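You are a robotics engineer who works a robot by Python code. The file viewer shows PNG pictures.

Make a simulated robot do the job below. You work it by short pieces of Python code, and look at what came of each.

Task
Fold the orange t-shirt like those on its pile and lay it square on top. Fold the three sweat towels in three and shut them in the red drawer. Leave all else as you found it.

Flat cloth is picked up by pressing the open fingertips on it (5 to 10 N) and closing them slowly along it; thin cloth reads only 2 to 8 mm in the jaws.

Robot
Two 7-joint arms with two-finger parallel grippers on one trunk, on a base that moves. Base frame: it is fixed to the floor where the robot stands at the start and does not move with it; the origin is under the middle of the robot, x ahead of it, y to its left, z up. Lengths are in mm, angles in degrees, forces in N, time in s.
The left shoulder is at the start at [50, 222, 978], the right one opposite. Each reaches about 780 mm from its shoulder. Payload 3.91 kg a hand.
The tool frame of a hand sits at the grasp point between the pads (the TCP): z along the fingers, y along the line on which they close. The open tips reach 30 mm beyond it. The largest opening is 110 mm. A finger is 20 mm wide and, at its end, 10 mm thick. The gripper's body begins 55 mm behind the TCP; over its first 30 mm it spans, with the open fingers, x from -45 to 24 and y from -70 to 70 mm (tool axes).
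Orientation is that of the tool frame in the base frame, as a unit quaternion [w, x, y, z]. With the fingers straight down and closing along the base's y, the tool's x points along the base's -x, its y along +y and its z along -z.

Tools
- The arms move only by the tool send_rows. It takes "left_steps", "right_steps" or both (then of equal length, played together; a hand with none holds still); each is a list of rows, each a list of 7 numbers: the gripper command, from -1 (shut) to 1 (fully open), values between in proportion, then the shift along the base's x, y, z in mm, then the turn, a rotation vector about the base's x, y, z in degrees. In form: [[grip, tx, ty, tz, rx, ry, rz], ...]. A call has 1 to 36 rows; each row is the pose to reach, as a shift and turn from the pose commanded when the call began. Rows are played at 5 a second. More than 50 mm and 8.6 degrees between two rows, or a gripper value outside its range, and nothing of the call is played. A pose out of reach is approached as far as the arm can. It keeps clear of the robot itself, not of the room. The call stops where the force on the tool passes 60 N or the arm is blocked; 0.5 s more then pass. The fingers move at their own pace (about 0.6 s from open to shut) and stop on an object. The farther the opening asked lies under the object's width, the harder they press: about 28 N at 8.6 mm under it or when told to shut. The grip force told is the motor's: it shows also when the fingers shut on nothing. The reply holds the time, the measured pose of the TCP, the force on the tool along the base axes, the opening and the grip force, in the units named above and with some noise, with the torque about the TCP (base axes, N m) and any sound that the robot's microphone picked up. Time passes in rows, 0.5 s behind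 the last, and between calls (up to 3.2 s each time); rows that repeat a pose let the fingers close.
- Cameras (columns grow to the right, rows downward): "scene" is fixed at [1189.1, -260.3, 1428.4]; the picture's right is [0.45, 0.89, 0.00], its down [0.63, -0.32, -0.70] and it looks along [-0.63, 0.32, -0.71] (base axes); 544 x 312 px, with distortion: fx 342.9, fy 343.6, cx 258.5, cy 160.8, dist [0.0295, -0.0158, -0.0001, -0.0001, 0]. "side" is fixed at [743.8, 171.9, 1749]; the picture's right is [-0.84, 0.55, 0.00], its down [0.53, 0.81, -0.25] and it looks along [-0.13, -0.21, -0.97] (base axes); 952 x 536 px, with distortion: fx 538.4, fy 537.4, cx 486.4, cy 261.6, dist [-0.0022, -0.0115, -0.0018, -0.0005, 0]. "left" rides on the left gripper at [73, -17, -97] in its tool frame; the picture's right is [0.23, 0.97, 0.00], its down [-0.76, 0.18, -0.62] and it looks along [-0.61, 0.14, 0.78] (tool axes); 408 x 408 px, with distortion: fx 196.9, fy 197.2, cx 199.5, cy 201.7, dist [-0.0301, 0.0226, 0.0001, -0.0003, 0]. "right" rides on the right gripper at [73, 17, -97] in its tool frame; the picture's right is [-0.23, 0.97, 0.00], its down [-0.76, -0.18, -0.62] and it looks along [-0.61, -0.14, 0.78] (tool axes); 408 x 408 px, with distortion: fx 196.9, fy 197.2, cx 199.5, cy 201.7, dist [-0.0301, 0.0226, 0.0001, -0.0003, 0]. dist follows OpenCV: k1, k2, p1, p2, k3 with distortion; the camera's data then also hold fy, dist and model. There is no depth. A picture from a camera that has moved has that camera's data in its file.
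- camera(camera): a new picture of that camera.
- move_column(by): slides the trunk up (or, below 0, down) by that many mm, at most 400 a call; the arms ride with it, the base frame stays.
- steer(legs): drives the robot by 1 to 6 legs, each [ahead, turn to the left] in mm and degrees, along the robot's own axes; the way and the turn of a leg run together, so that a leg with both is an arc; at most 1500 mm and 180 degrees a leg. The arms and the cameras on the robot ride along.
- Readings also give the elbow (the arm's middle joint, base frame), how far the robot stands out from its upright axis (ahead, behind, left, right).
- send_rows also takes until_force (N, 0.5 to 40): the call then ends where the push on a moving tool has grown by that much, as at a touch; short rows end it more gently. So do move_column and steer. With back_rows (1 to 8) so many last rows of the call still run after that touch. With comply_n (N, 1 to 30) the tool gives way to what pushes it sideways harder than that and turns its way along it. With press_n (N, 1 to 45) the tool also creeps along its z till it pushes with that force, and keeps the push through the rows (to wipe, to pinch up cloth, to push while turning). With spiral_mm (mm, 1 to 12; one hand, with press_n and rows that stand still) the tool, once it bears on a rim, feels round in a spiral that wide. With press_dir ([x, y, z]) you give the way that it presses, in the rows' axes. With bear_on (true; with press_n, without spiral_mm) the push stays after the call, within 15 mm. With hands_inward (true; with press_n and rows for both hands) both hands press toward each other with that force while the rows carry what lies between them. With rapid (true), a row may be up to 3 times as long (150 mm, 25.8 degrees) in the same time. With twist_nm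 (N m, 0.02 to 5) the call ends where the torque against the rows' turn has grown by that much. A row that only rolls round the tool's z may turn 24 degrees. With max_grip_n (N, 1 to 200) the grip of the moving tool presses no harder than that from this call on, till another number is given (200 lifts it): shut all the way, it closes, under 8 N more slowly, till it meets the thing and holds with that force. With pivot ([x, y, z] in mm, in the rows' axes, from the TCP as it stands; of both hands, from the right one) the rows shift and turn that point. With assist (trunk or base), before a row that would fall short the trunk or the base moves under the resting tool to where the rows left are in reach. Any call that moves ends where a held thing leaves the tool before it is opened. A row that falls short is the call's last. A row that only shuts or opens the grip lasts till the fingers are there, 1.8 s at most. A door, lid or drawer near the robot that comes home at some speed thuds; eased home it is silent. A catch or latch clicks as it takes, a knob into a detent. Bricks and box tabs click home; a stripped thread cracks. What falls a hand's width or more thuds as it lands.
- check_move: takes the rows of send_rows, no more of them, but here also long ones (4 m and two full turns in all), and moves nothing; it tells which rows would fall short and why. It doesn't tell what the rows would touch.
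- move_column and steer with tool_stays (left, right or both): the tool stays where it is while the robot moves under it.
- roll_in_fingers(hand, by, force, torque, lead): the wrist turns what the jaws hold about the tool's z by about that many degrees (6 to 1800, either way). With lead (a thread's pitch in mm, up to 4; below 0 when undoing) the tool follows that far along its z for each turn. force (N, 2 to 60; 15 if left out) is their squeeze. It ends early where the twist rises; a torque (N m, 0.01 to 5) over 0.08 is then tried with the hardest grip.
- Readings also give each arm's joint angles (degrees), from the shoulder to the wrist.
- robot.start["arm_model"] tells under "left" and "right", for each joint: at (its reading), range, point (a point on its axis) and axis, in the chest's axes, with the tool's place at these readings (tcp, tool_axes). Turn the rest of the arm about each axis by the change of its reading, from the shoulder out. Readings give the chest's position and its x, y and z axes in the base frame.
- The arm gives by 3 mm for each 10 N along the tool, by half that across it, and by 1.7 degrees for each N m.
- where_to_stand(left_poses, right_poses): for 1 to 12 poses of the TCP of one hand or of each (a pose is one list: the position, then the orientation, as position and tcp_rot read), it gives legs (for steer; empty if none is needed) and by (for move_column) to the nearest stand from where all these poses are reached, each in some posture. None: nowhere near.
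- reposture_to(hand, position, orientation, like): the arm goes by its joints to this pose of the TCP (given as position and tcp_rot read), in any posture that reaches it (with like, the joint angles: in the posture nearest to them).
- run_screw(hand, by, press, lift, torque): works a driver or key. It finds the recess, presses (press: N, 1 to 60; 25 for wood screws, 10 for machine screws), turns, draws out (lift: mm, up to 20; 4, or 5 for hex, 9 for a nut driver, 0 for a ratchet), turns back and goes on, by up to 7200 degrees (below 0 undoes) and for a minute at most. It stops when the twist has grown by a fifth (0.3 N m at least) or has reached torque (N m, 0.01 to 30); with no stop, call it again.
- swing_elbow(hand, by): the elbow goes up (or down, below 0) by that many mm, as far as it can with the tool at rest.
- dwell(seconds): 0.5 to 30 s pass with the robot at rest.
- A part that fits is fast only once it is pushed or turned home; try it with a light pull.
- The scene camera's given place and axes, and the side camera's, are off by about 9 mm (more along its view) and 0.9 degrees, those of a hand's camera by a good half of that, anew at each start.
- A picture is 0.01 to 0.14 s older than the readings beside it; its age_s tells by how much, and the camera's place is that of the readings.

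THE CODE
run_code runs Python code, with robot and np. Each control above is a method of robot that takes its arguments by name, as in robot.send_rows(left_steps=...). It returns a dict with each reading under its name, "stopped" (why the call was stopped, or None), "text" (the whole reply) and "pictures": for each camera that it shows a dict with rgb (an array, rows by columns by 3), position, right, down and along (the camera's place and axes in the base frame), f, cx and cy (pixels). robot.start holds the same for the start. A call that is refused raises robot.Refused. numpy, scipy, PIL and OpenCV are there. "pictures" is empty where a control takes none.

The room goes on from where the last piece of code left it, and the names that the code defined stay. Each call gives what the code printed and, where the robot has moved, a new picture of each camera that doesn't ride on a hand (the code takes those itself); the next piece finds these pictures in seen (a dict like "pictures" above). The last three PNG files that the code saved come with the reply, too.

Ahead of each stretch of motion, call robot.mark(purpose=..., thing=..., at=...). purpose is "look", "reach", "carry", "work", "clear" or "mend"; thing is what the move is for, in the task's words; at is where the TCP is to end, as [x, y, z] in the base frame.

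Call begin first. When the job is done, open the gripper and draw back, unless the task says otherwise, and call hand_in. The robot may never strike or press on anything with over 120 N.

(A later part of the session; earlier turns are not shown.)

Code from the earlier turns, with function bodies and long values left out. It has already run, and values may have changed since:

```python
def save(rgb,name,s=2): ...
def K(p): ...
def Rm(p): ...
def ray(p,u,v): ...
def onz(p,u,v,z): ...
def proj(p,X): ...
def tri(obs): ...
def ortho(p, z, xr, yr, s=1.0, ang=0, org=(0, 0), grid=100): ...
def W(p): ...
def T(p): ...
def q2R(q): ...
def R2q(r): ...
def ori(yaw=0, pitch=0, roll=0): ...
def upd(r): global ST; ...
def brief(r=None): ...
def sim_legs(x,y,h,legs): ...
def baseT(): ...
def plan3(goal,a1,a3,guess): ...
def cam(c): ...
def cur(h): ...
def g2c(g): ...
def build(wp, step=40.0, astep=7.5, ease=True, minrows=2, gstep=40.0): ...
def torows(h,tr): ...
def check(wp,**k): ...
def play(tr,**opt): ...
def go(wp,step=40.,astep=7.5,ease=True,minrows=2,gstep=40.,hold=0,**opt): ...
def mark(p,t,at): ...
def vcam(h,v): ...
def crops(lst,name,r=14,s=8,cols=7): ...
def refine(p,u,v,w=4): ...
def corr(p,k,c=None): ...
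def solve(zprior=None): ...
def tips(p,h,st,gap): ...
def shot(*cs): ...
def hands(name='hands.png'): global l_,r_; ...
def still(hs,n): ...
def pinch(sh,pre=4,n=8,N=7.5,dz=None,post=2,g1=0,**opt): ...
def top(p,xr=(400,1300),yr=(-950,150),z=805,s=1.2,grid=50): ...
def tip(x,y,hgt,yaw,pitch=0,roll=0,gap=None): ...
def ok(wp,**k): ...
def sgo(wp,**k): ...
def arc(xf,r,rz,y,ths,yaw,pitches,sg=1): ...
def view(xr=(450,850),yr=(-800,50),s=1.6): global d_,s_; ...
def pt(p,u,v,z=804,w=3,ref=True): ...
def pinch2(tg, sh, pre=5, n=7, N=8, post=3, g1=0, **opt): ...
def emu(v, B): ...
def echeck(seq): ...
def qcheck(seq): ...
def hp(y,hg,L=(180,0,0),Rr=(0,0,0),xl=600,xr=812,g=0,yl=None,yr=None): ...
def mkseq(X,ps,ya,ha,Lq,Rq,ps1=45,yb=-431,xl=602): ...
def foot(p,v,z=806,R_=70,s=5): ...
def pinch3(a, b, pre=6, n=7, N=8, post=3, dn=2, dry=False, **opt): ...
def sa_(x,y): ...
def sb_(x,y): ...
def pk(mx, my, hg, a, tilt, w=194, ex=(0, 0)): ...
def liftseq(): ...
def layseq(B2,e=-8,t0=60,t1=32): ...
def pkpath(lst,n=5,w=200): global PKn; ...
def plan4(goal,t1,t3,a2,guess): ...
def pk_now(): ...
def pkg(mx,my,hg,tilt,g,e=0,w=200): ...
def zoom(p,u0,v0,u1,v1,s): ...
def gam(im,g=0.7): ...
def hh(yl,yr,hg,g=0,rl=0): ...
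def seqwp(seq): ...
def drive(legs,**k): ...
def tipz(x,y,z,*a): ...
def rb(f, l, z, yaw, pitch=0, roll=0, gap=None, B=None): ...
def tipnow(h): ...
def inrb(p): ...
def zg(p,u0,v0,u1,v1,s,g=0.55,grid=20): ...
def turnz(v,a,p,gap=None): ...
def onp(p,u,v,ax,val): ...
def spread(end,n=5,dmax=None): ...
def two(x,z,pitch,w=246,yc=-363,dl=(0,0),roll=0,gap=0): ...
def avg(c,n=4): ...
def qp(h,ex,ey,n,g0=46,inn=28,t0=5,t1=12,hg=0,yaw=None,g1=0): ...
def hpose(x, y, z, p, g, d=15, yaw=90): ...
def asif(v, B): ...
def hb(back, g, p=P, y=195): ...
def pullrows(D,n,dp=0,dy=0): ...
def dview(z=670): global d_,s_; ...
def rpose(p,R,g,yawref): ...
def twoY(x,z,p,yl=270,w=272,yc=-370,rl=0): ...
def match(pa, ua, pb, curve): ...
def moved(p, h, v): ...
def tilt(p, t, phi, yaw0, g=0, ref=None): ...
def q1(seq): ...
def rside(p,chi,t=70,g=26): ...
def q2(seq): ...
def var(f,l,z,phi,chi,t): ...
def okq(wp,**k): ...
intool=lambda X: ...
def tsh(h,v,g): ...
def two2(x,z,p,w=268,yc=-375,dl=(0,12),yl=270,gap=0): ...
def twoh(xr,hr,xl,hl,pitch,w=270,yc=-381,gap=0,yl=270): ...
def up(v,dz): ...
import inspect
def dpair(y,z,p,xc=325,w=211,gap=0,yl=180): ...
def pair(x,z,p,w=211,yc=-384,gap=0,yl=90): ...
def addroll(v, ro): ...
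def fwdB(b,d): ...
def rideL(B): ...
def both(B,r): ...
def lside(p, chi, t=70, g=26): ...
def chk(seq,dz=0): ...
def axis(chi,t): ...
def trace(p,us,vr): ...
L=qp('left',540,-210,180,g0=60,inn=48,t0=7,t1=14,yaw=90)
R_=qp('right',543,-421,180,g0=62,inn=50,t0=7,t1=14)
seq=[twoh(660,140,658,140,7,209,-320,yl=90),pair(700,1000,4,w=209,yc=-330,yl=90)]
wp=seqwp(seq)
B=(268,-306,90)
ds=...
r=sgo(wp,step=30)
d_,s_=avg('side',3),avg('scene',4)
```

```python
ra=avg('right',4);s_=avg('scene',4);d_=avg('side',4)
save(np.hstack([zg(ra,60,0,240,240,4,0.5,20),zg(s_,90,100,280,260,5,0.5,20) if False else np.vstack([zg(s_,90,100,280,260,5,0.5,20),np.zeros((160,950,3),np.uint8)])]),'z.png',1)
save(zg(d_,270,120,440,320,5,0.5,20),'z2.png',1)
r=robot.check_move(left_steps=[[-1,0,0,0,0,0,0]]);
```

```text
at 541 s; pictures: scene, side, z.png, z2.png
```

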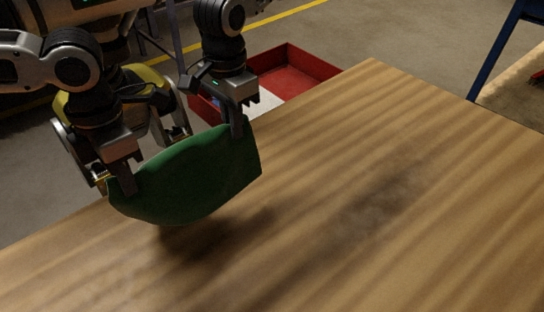

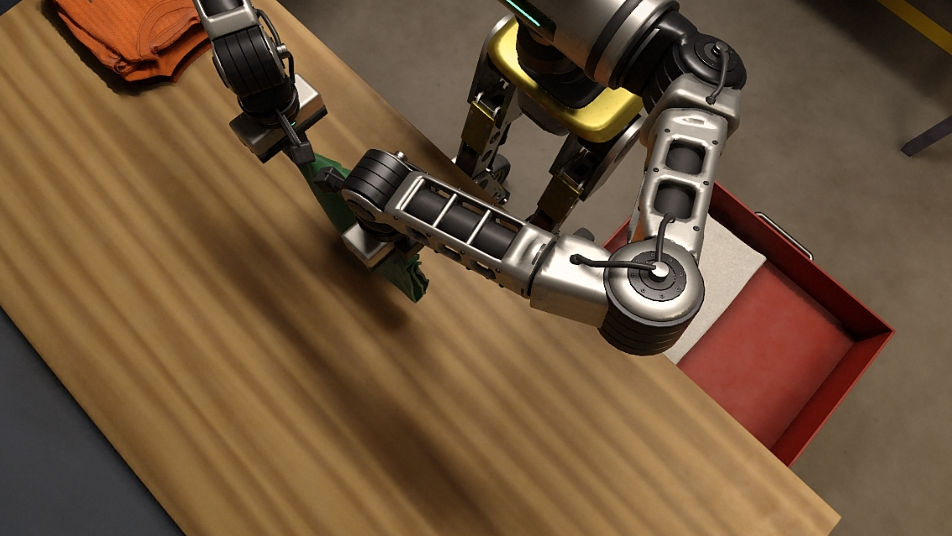

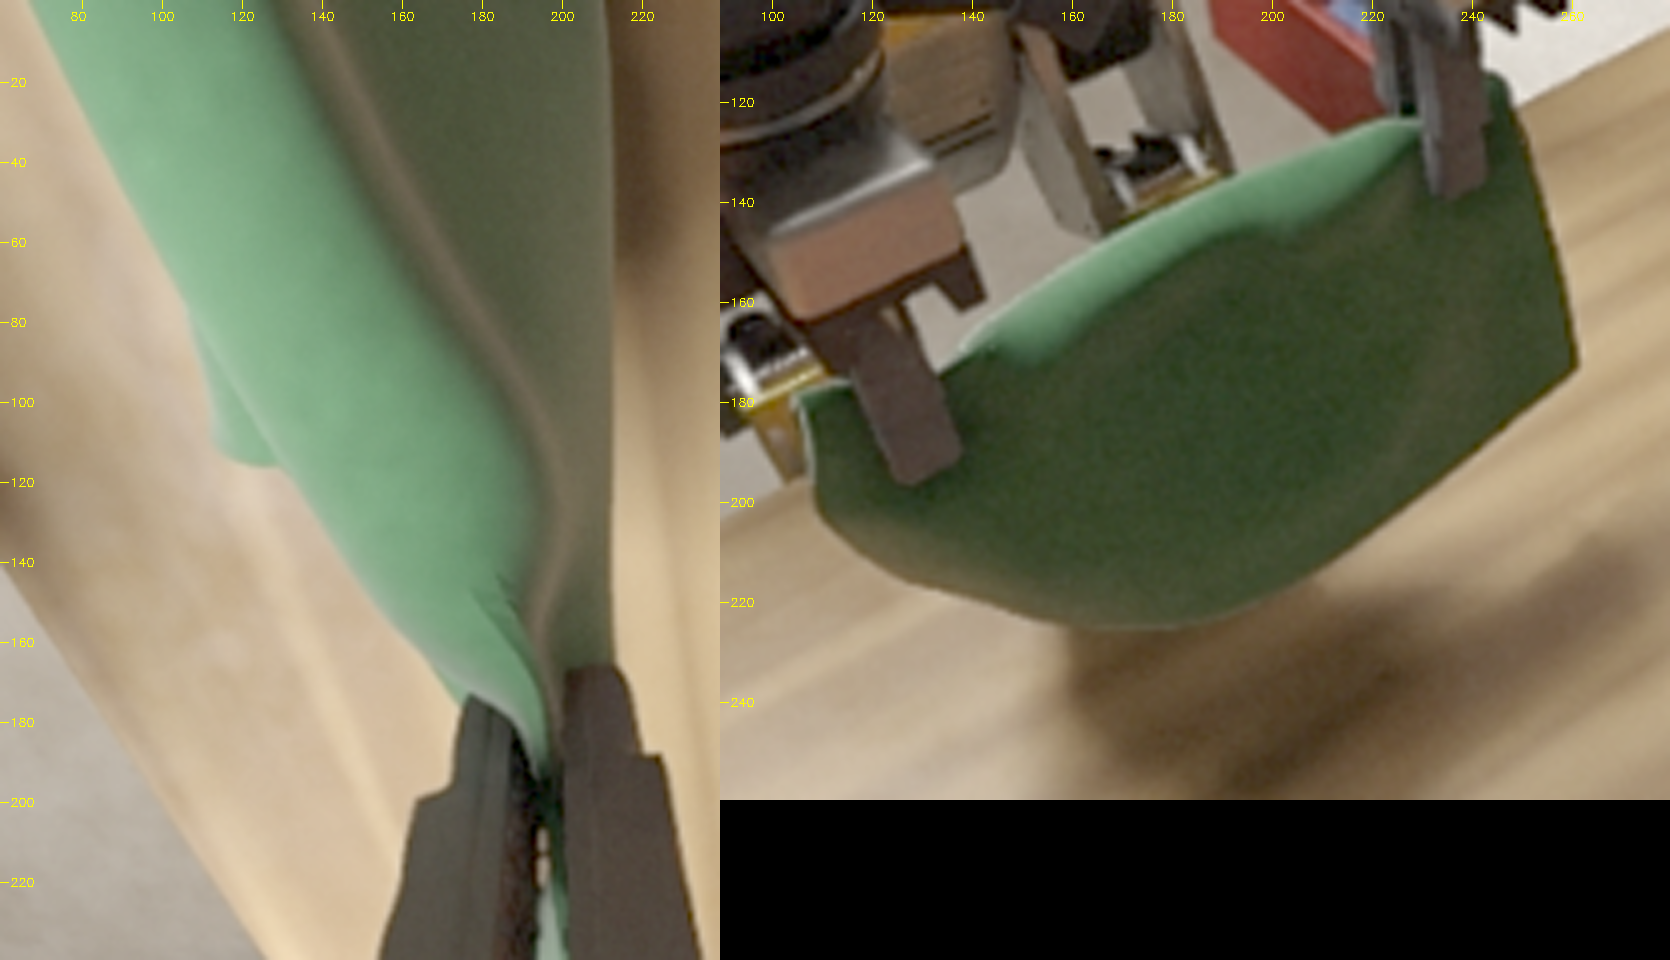

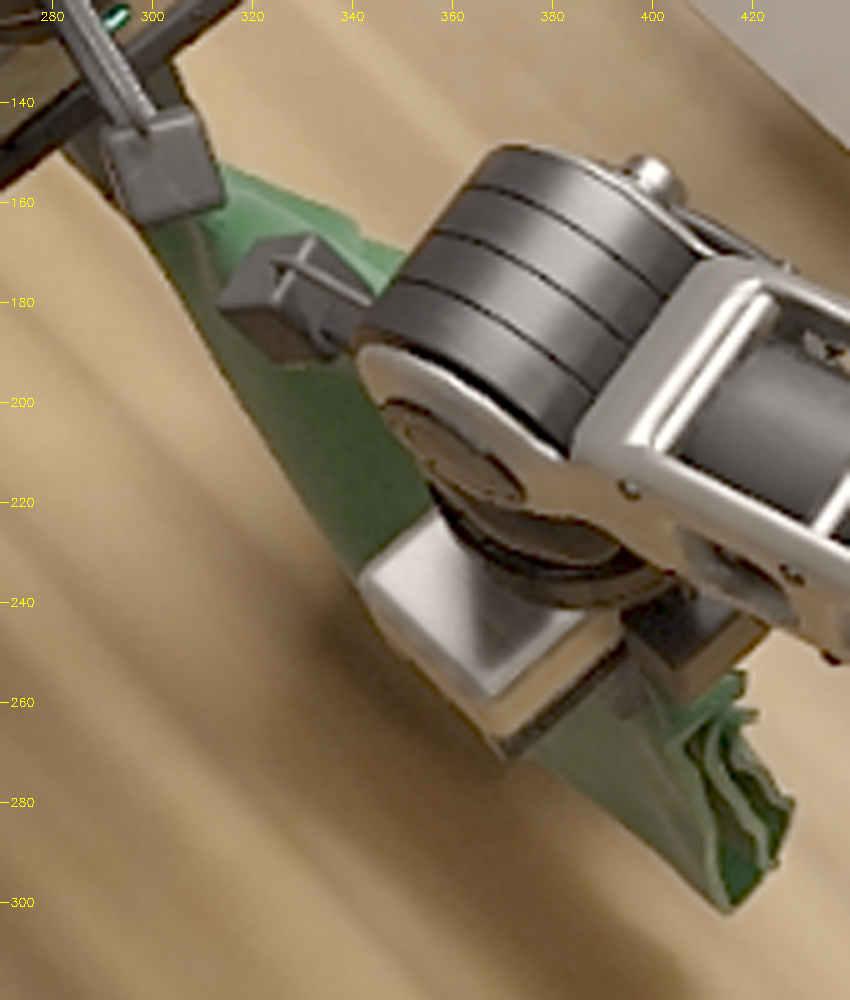

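```python
for a in [(341,166.5),(338,164),(330,160)]:
    for b_ in [(113,113),(116,115),(108,85)]:
        X,e=tri([(d_,*a),(ra,*b_)]);print(a,b_,np.round(T(X)),e)
X,e=tri([(d_,415,302),(s_,261,173)]);print('left low',np.round(T(X)),e)
for uv in [(105,179),(108,200),(125,215),(150,223),(180,225),(210,213)]:
    print(uv,[np.round(onp(s_,*uv,0,x)) for x in (680,700,715)])
```

```text
(341, 166.5) (113, 113) [ 669. -378. 1010.] [1.1, 1.1]
(341, 166.5) (116, 115) [ 669. -380. 1006.] [1.0, 1.0]
(341, 166.5) (108, 85) [ 675. -367. 1026.] [2.8, 2.8]
(338, 164) (113, 113) [ 672. -377. 1021.] [0.3, 0.3]
(338, 164) (116, 115) [ 672. -379. 1018.] [0.4, 0.4]
(338, 164) (108, 85) [ 677. -367. 1036.] [3.8, 3.8]
(330, 160) (113, 113) [ 681. -374. 1048.] [2.1, 2.1]
(330, 160) (116, 115) [ 681. -375. 1046.] [2.1, 2.1]
(330, 160) (108, 85) [ 685. -367. 1060.] [4.6, 4.6]
left low [ 730. -181.  886.] [0.3, 0.3]
(105, 179) [array([ 680., -459., 1024.]), array([ 700., -462., 1043.]), array([ 715., -463., 1057.])]
(108, 200) [array([ 680., -468.,  980.]), array([ 700., -470., 1001.]), array([ 715., -472., 1016.])]
(125, 215) [array([ 680., -454.,  926.]), array([ 700., -457.,  950.]), array([ 715., -459.,  967.])]
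(150, 223) [array([ 680., -420.,  869.]), array([ 700., -424.,  896.]), array([ 715., -427.,  915.])]
(180, 225) [array([ 680., -364.,  810.]), array([ 700., -371.,  839.]), array([ 715., -376.,  861.])]
(210, 213) [array([ 680., -290.,  787.]), array([ 700., -300.,  817.]), array([ 715., -308.,  840.])]
at 541 s; pictures: none, as the robot has not moved
```

```python
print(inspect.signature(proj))
for z in (1020,980,940,900,870,840):
    P=onp(ra,113,113,2,z);print(np.round(P),np.round(proj(d_,W(P))),np.round(proj(s_,W(P))))
for P in [(610,-475,905),(640,-475,890),(670,-475,880)]:
    print(P,np.round(proj(ra,W(np.array(P,float)))),np.round(proj(d_,W(np.array(P,float)))))
save(np.hstack([zg(d_,280,130,380,230,8,0.6,10),zg(s_,130,190,290,290,5,0.8,20).repeat(1,0) if False else np.vstack([zg(s_,130,180,290,290,5,0.8,20),np.zeros((250,800,3),np.uint8)])]),'z2.png',1)
```

```text
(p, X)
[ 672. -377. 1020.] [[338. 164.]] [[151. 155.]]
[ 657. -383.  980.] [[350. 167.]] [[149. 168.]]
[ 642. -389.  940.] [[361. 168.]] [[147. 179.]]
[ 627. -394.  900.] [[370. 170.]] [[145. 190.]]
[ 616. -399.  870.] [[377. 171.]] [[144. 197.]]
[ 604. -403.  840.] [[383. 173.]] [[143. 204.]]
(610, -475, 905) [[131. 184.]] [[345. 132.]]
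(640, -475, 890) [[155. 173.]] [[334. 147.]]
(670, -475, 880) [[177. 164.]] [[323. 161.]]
at 541 s; pictures: z2.png
```

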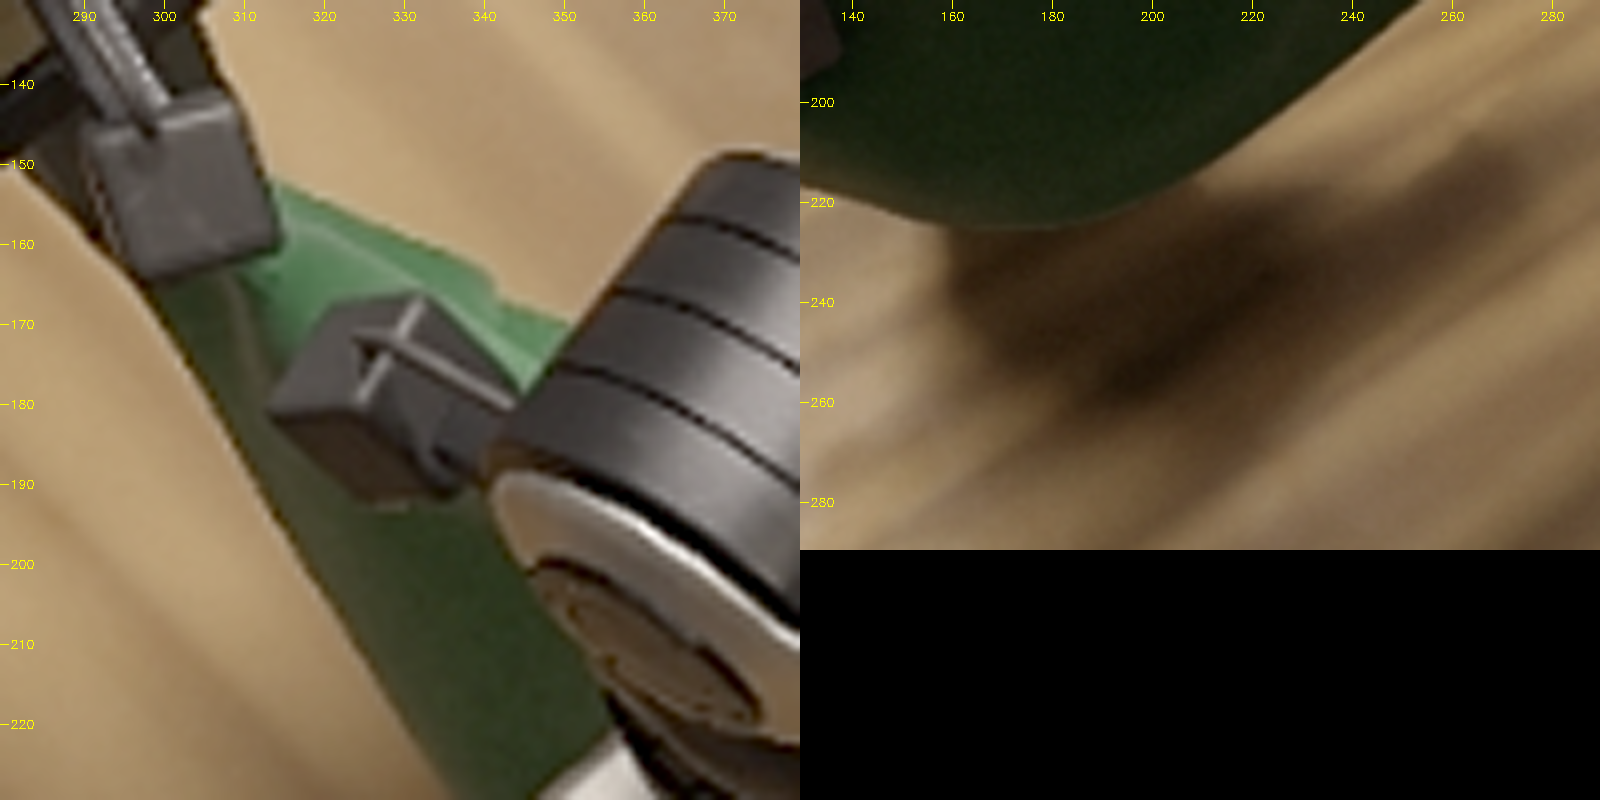

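```python
mark('carry','green sweat towel',tipz(210,110,1000,0))
r=drive([[-24,90-baseT()[2]]])
print(cur('left'),cur('right'))
hands();d_,s_=avg('side',3),avg('scene',5)
save(np.hstack([zg(s_,195,0,315,120,7,0.5,20),zg(d_,600,220,740,340,7,0.5,20)]),'z.png',1)
```

```text
t=545.3 stopped=None
 left: T=[ 225.2  106.3 1029.6] F=[-1.7  0.4 -2.5] gap=10.9 gf=20.9 q=[109, 26, -106, 106, -79, 78, -13] elb=[ -51.   19. 1269.]
 right: T=[ 434.9   95.1 1029.5] F=[-0.9 -1.  -0.3] gap=6.6 gf=19.8 q=[110, 42, -107, 113, -81, 80, -20] elb=[ 687.  -52. 1259.]
 base T=[ 271.5 -307.1] hd=87.5 chest z=1183.6 out=[460.0, 290.0, 400.0, 470.0]
[ 225.2  106.3 1029.6  177.3    0.4    4.1    0. ] [ 434.9   95.1 1029.5   -2.9    0.1    4.     0. ]
at 546 s; pictures: scene, side, hands.png, z.png
```

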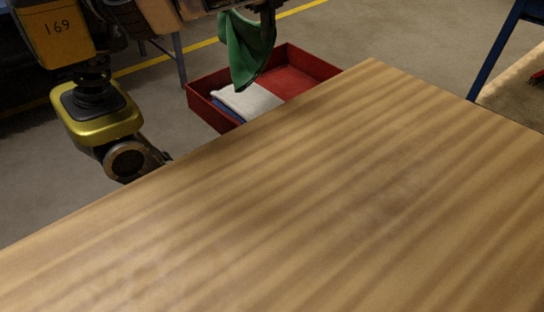

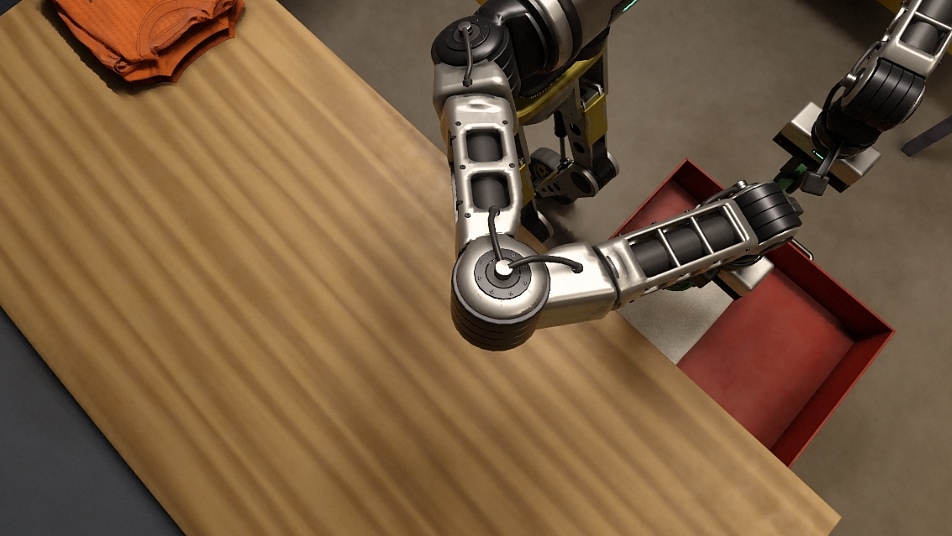

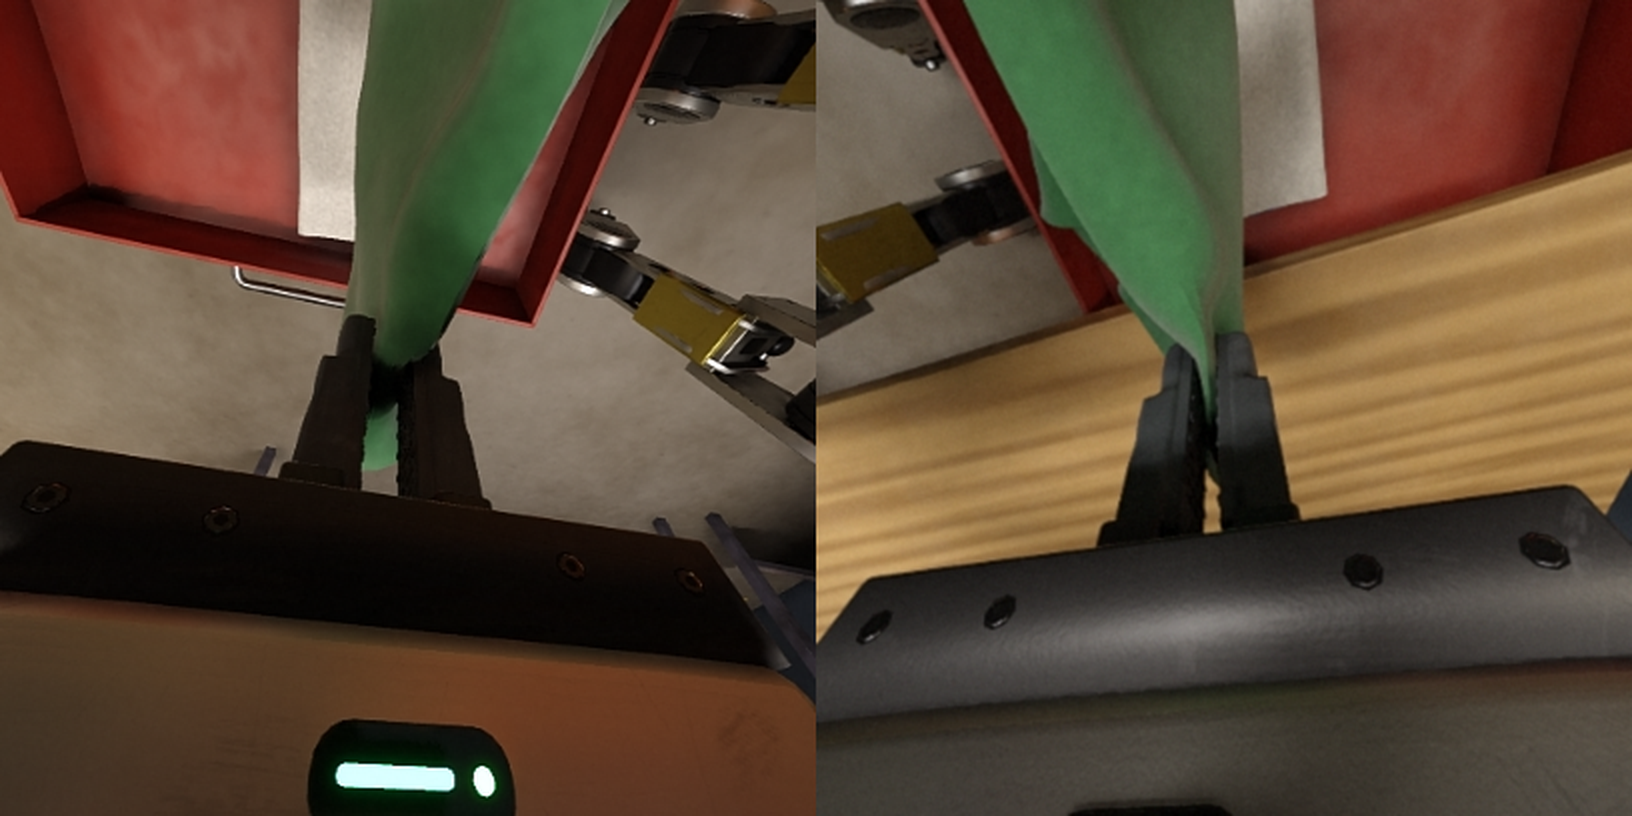

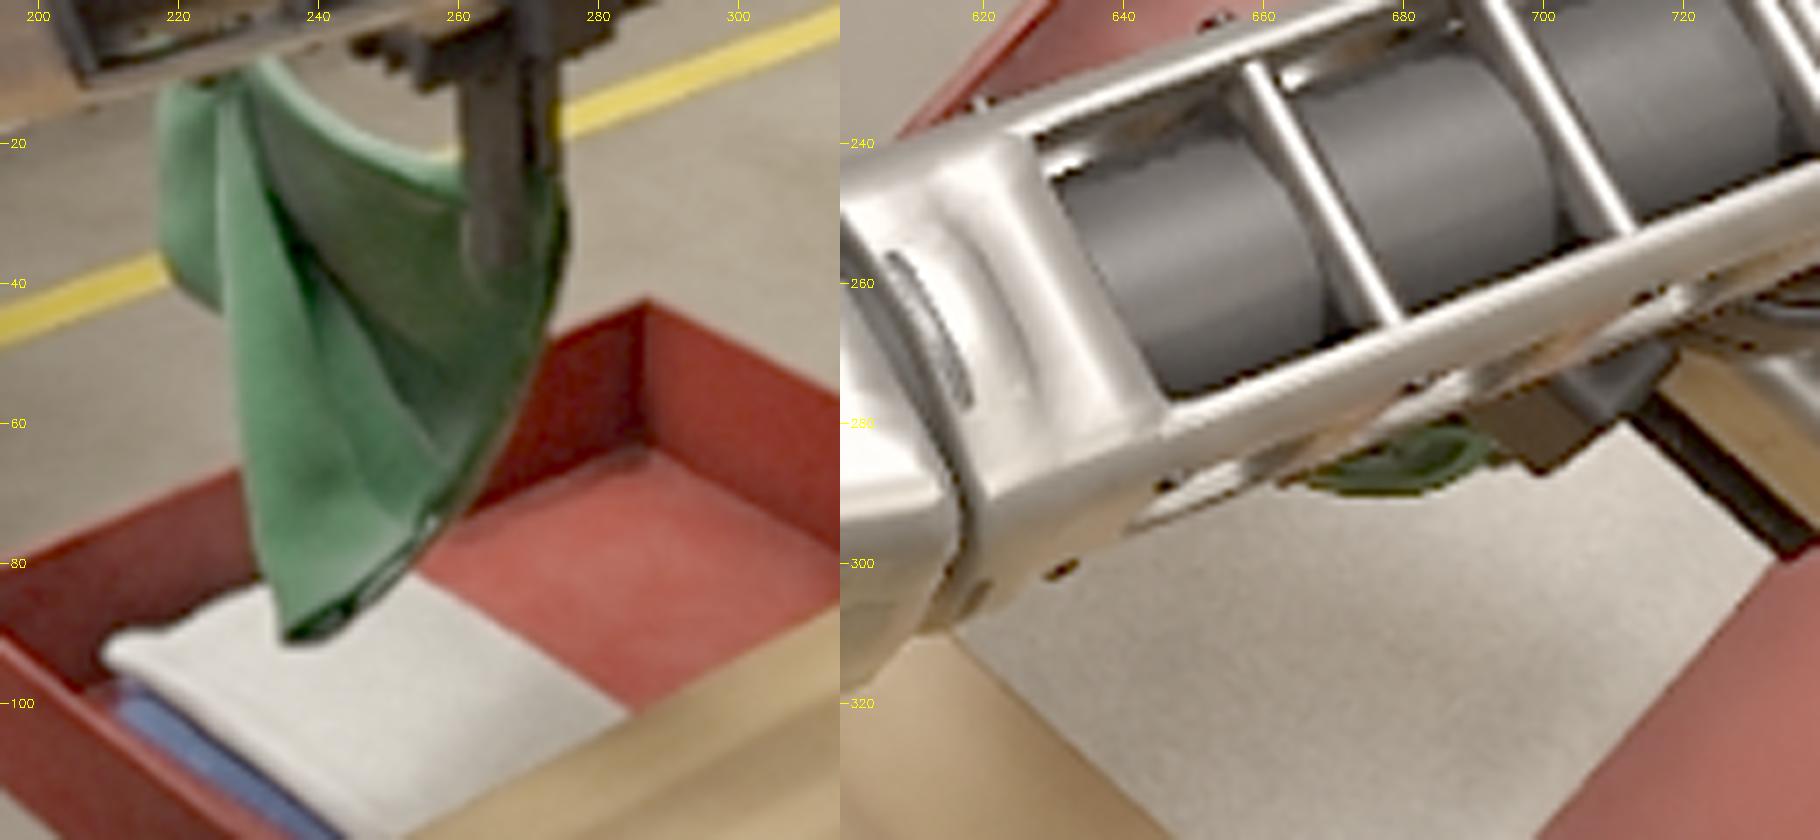

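```python
ra=avg('right',4);la=avg('left',4);s_=avg('scene',10);d_=avg('side',4)
for a in [(235,91),(238,91),(232,75)]:
    for b_ in [(113.5,111),(122,114),(108,75)]:
        X,e=tri([(s_,*a),(ra,*b_)]);print(a,b_,np.round(T(X)),e)
print(tipnow('left'),tipnow('right'))
for uv in [(235,91),(256,73),(263,65),(272,45),(238,35),(248,52)]:
    print(uv,[np.round(onp(s_,*uv,0,x)).tolist() for x in (330,380,430,470)])
save(zg(s_,205,0,295,100,12,0.6,10),'z.png',1)
save(np.hstack([zg(ra,60,0,240,240,4,0.7,20),zg(la,160,0,340,240,4,0.7,20)]),'z2.png',1)
```

```text
(235, 91) (113.5, 111) [396.   5. 842.] [1.2, 1.2]
(235, 91) (122, 114) [399.   9. 841.] [6.4, 6.4]
(235, 91) (108, 75) [364.  19. 822.] [6.5, 6.5]
(238, 91) (113.5, 111) [398.   9. 842.] [3.2, 3.2]
(238, 91) (122, 114) [402.  12. 841.] [2.0, 2.0]
(238, 91) (108, 75) [367.  22. 823.] [11.0, 11.0]
(232, 75) (113.5, 111) [385.  15. 885.] [9.6, 9.6]
(232, 75) (122, 114) [388.  18. 885.] [14.1, 14.1]
(232, 75) (108, 75) [358.  27. 869.] [3.4, 3.4]
[225.5 108.4 999.7] [434.9  97.2 999.6]
(235, 91) [[330.0, 51.0, 789.0], [380.0, 15.0, 830.0], [430.0, -22.0, 871.0], [470.0, -51.0, 904.0]]
(256, 73) [[330.0, 141.0, 821.0], [380.0, 99.0, 860.0], [430.0, 56.0, 899.0], [470.0, 23.0, 930.0]]
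(263, 65) [[330.0, 171.0, 839.0], [380.0, 127.0, 877.0], [430.0, 83.0, 914.0], [470.0, 48.0, 945.0]]
(272, 45) [[330.0, 208.0, 897.0], [380.0, 162.0, 931.0], [430.0, 116.0, 965.0], [470.0, 78.0, 992.0]]
(238, 35) [[330.0, 72.0, 971.0], [380.0, 34.0, 1000.0], [430.0, -3.0, 1029.0], [470.0, -33.0, 1053.0]]
(248, 52) [[330.0, 108.0, 906.0], [380.0, 68.0, 939.0], [430.0, 28.0, 973.0], [470.0, -4.0, 1000.0]]
at 546 s; pictures: z.png, z2.png
```

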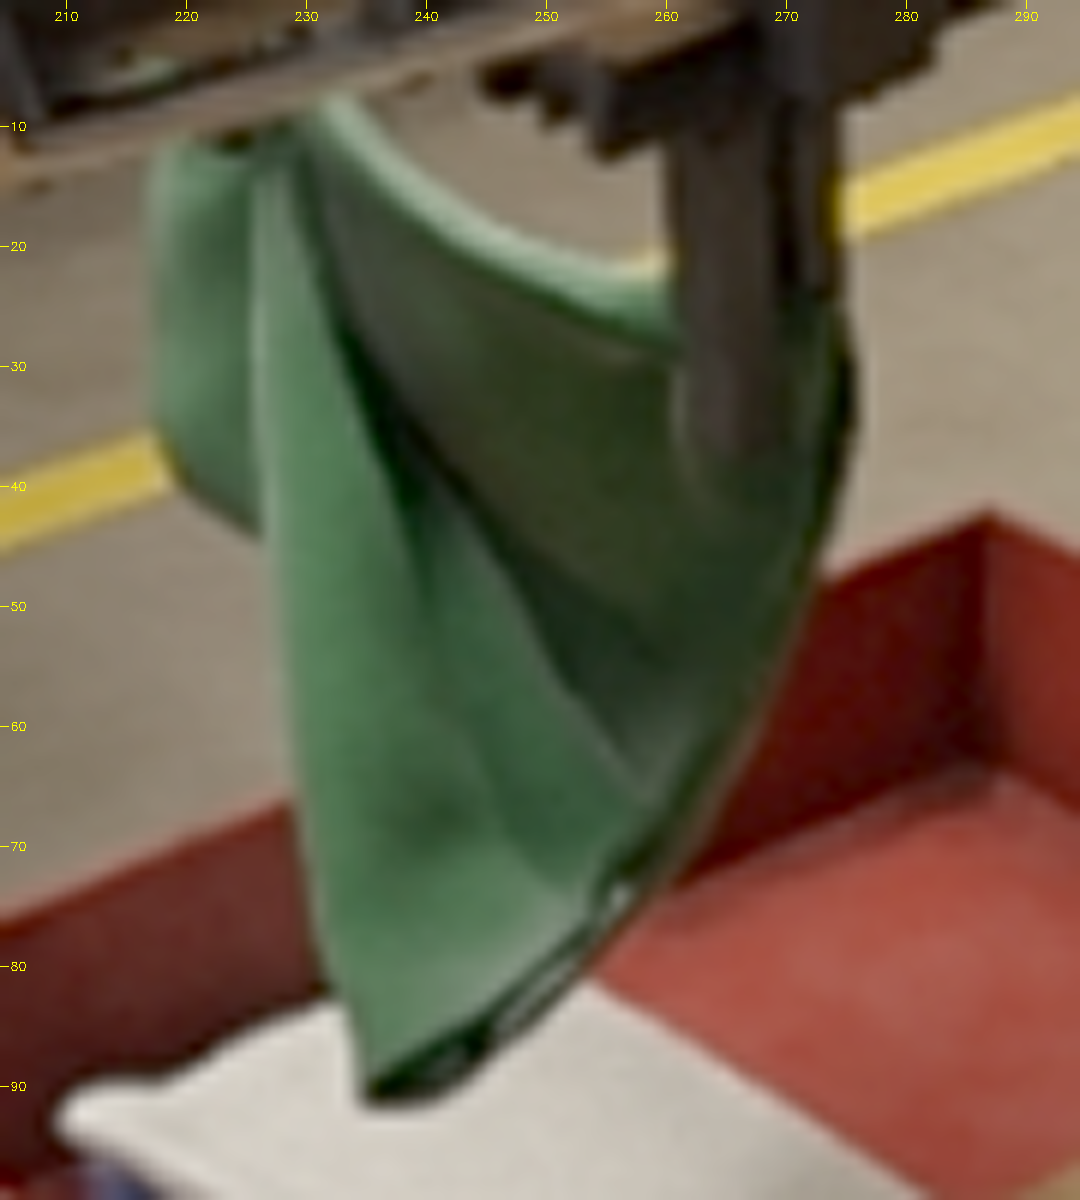

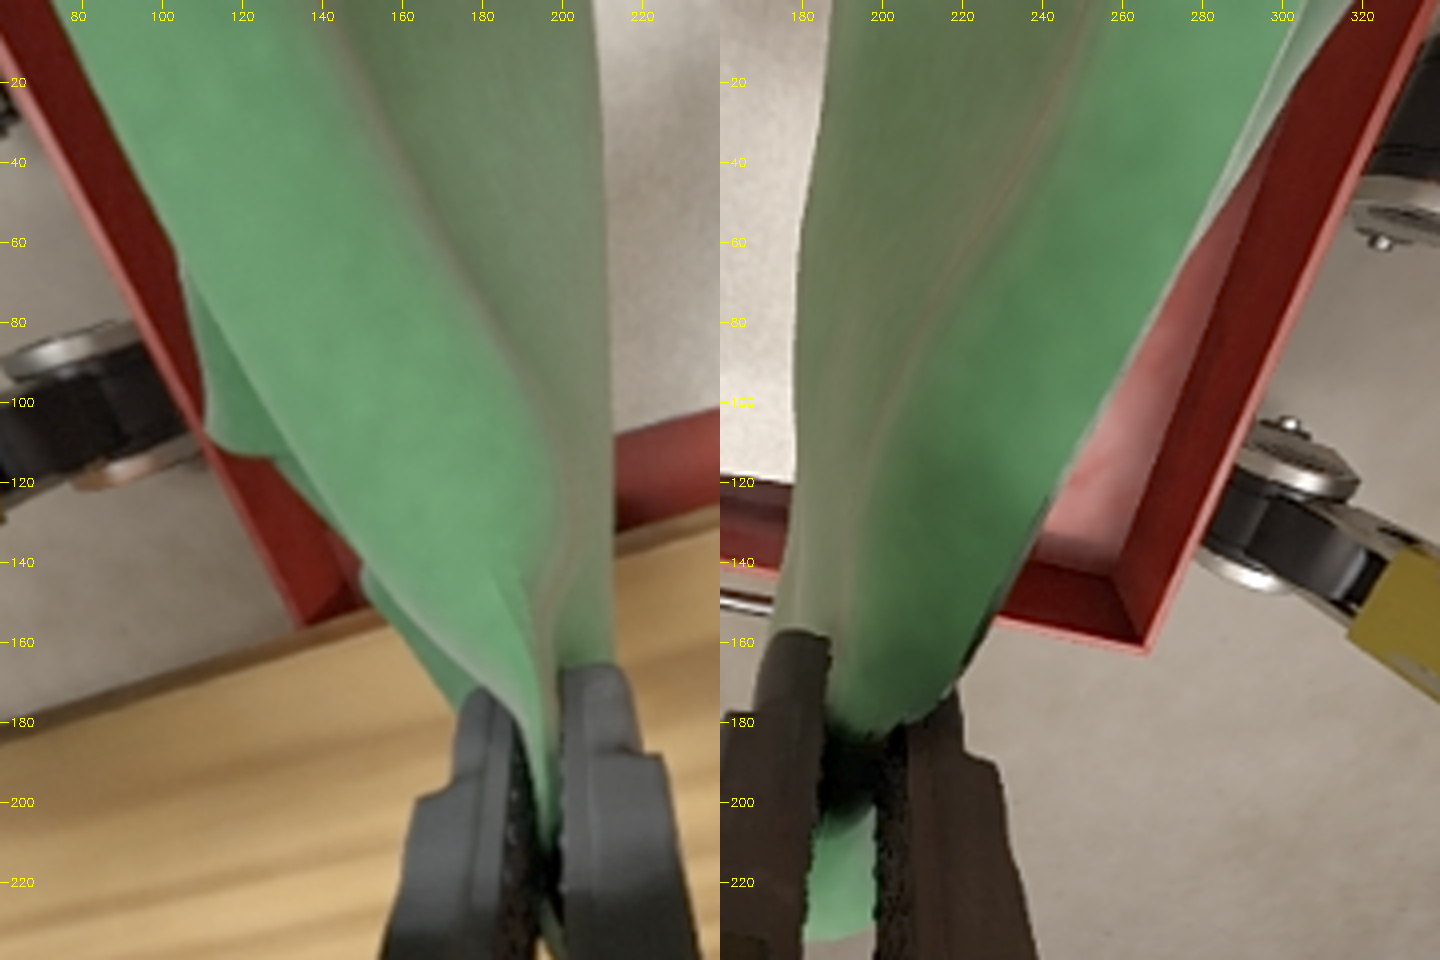

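```python
mark('mend','green sweat towel',tipz(700,-225,1000,0))
r=drive([[22,-baseT()[2]]])
print(cur('left'),cur('right'),tipnow('left'),tipnow('right'))
hands();d_,s_=shot('side','scene')
```

```text
t=550.6 stopped=None
 left: T=[ 698.3 -236.2 1029.2] F=[-0.4 -0.3 -1.7] gap=10.9 gf=20.5 q=[109, 26, -106, 106, -79, 78, -13] elb=[ 603.   37. 1269.]
 right: T=[ 693.3 -446.6 1029.2] F=[-0.9 -0.7 -0.4] gap=6.5 gf=19.5 q=[110, 42, -107, 113, -81, 80, -20] elb=[ 554. -703. 1259.]
 base T=[ 284.1 -295.6] hd=-0.6 chest z=1183.6 out=[460.0, 290.0, 400.0, 470.0]
[ 698.3 -236.2 1029.2   88.8    4.1   -0.3    0. ] [ 693.3 -446.6 1029.2  -91.4    4.1   -0.     0. ] [ 700.5 -236.4  999.3] [ 695.4 -446.6  999.3]
at 552 s; pictures: scene, side, hands.png
```

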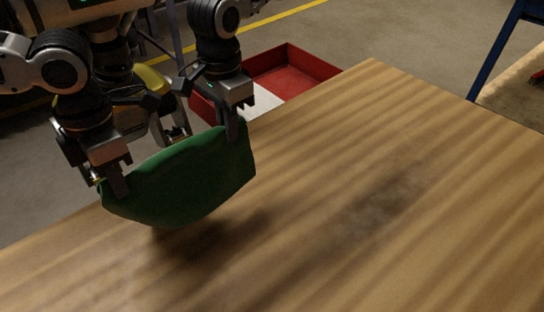

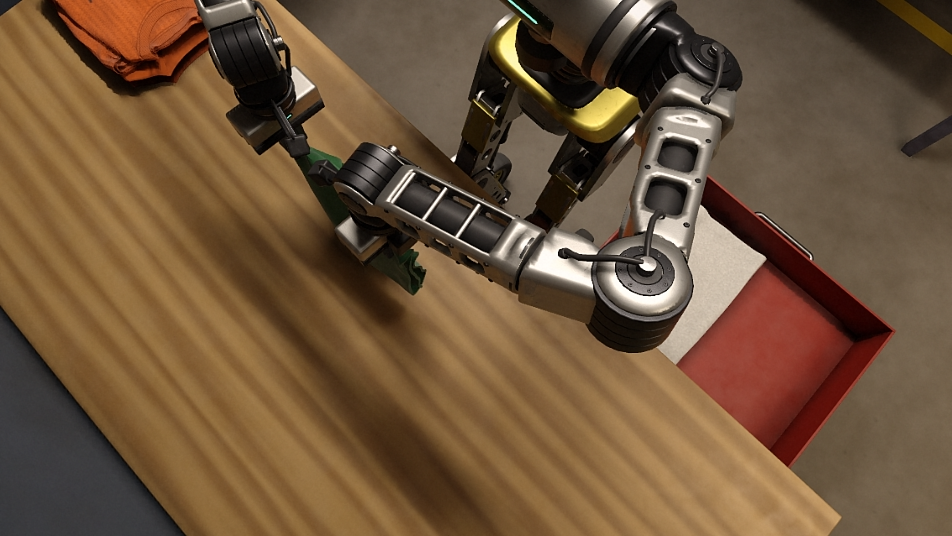

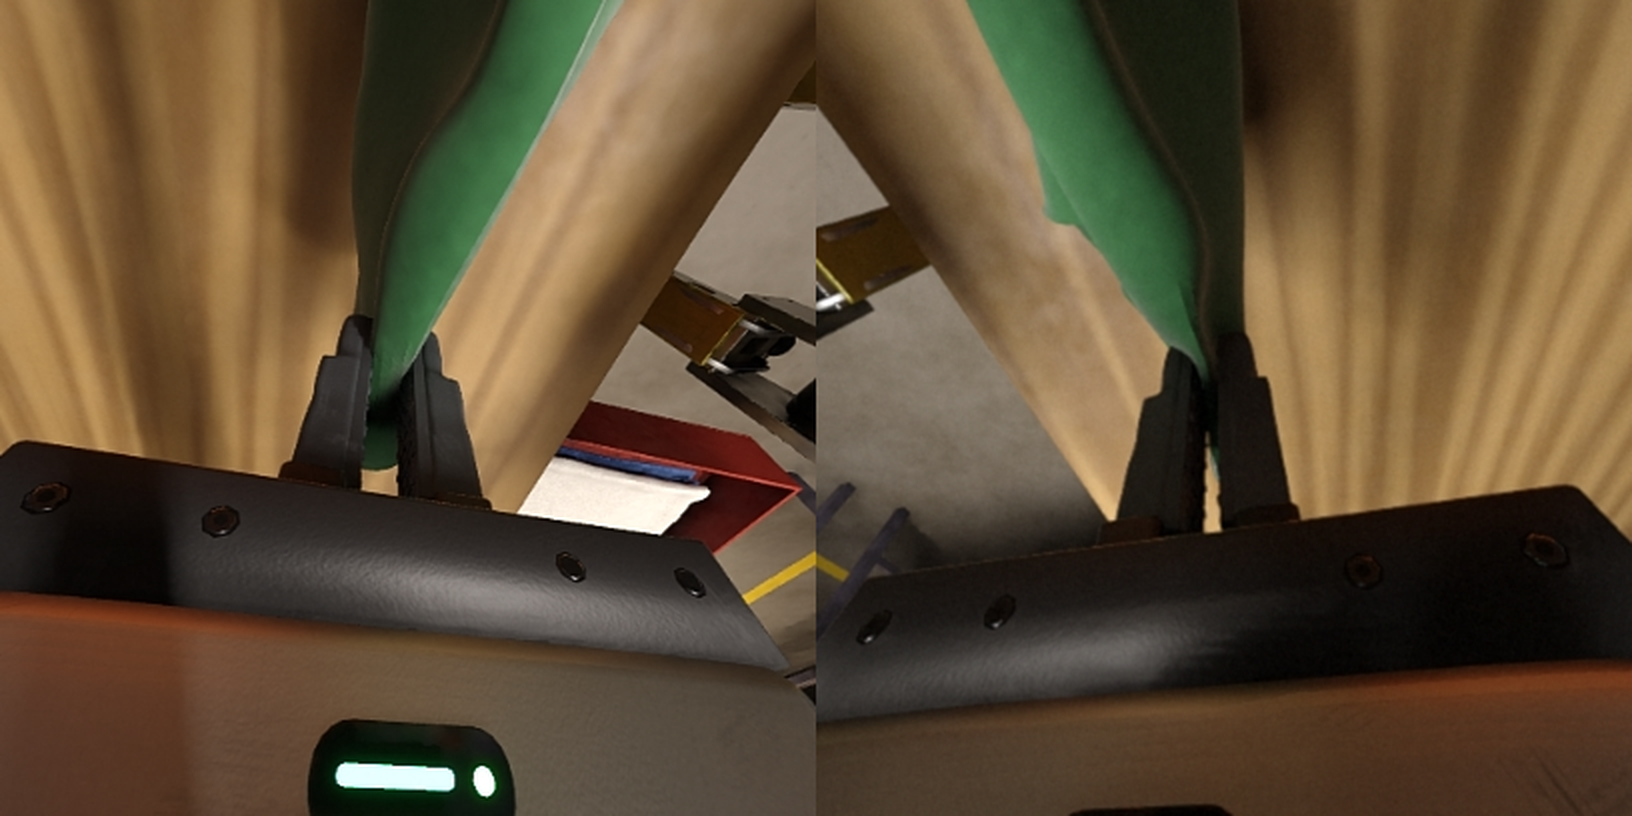

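```python
seq=[twoh(x,h_+dr,x,h_,p,209,-335,yl=90) for x,h_,dr,p in [(750,192,0,6),(772,165,0,8),(722,132,0,9),(662,80,4,11),(622,36,8,13),(608,18,8,14)]]
wp=seqwp(seq)
mark('mend','green sweat towel',seq[-1]['left'])
r=sgo(wp,step=26)
view(xr=(450,900),yr=(-640,-40),s=1.6)
```

```text
14 rows: every row is in reach
t=555.0 stopped=None
 left: T=[ 600.4 -230.9  849.3] F=[ 0.6  0.4 -1. ] gap=10.8 gf=20.6 q=[90, 20, -124, 125, -125, 68, 26] elb=[ 625.   12. 1173.]
 right: T=[ 600.7 -439.1  857.2] F=[0.5 0.4 0.6] gap=6.5 gf=19.4 q=[89, 40, -124, 132, -130, 68, 12] elb=[ 569. -699. 1168.]
 base T=[ 284.1 -295.6] hd=-0.6 chest z=1183.8 out=[400.0, 290.0, 380.0, 470.0]
at 555 s; pictures: scene, side, hands.png, top.png
```

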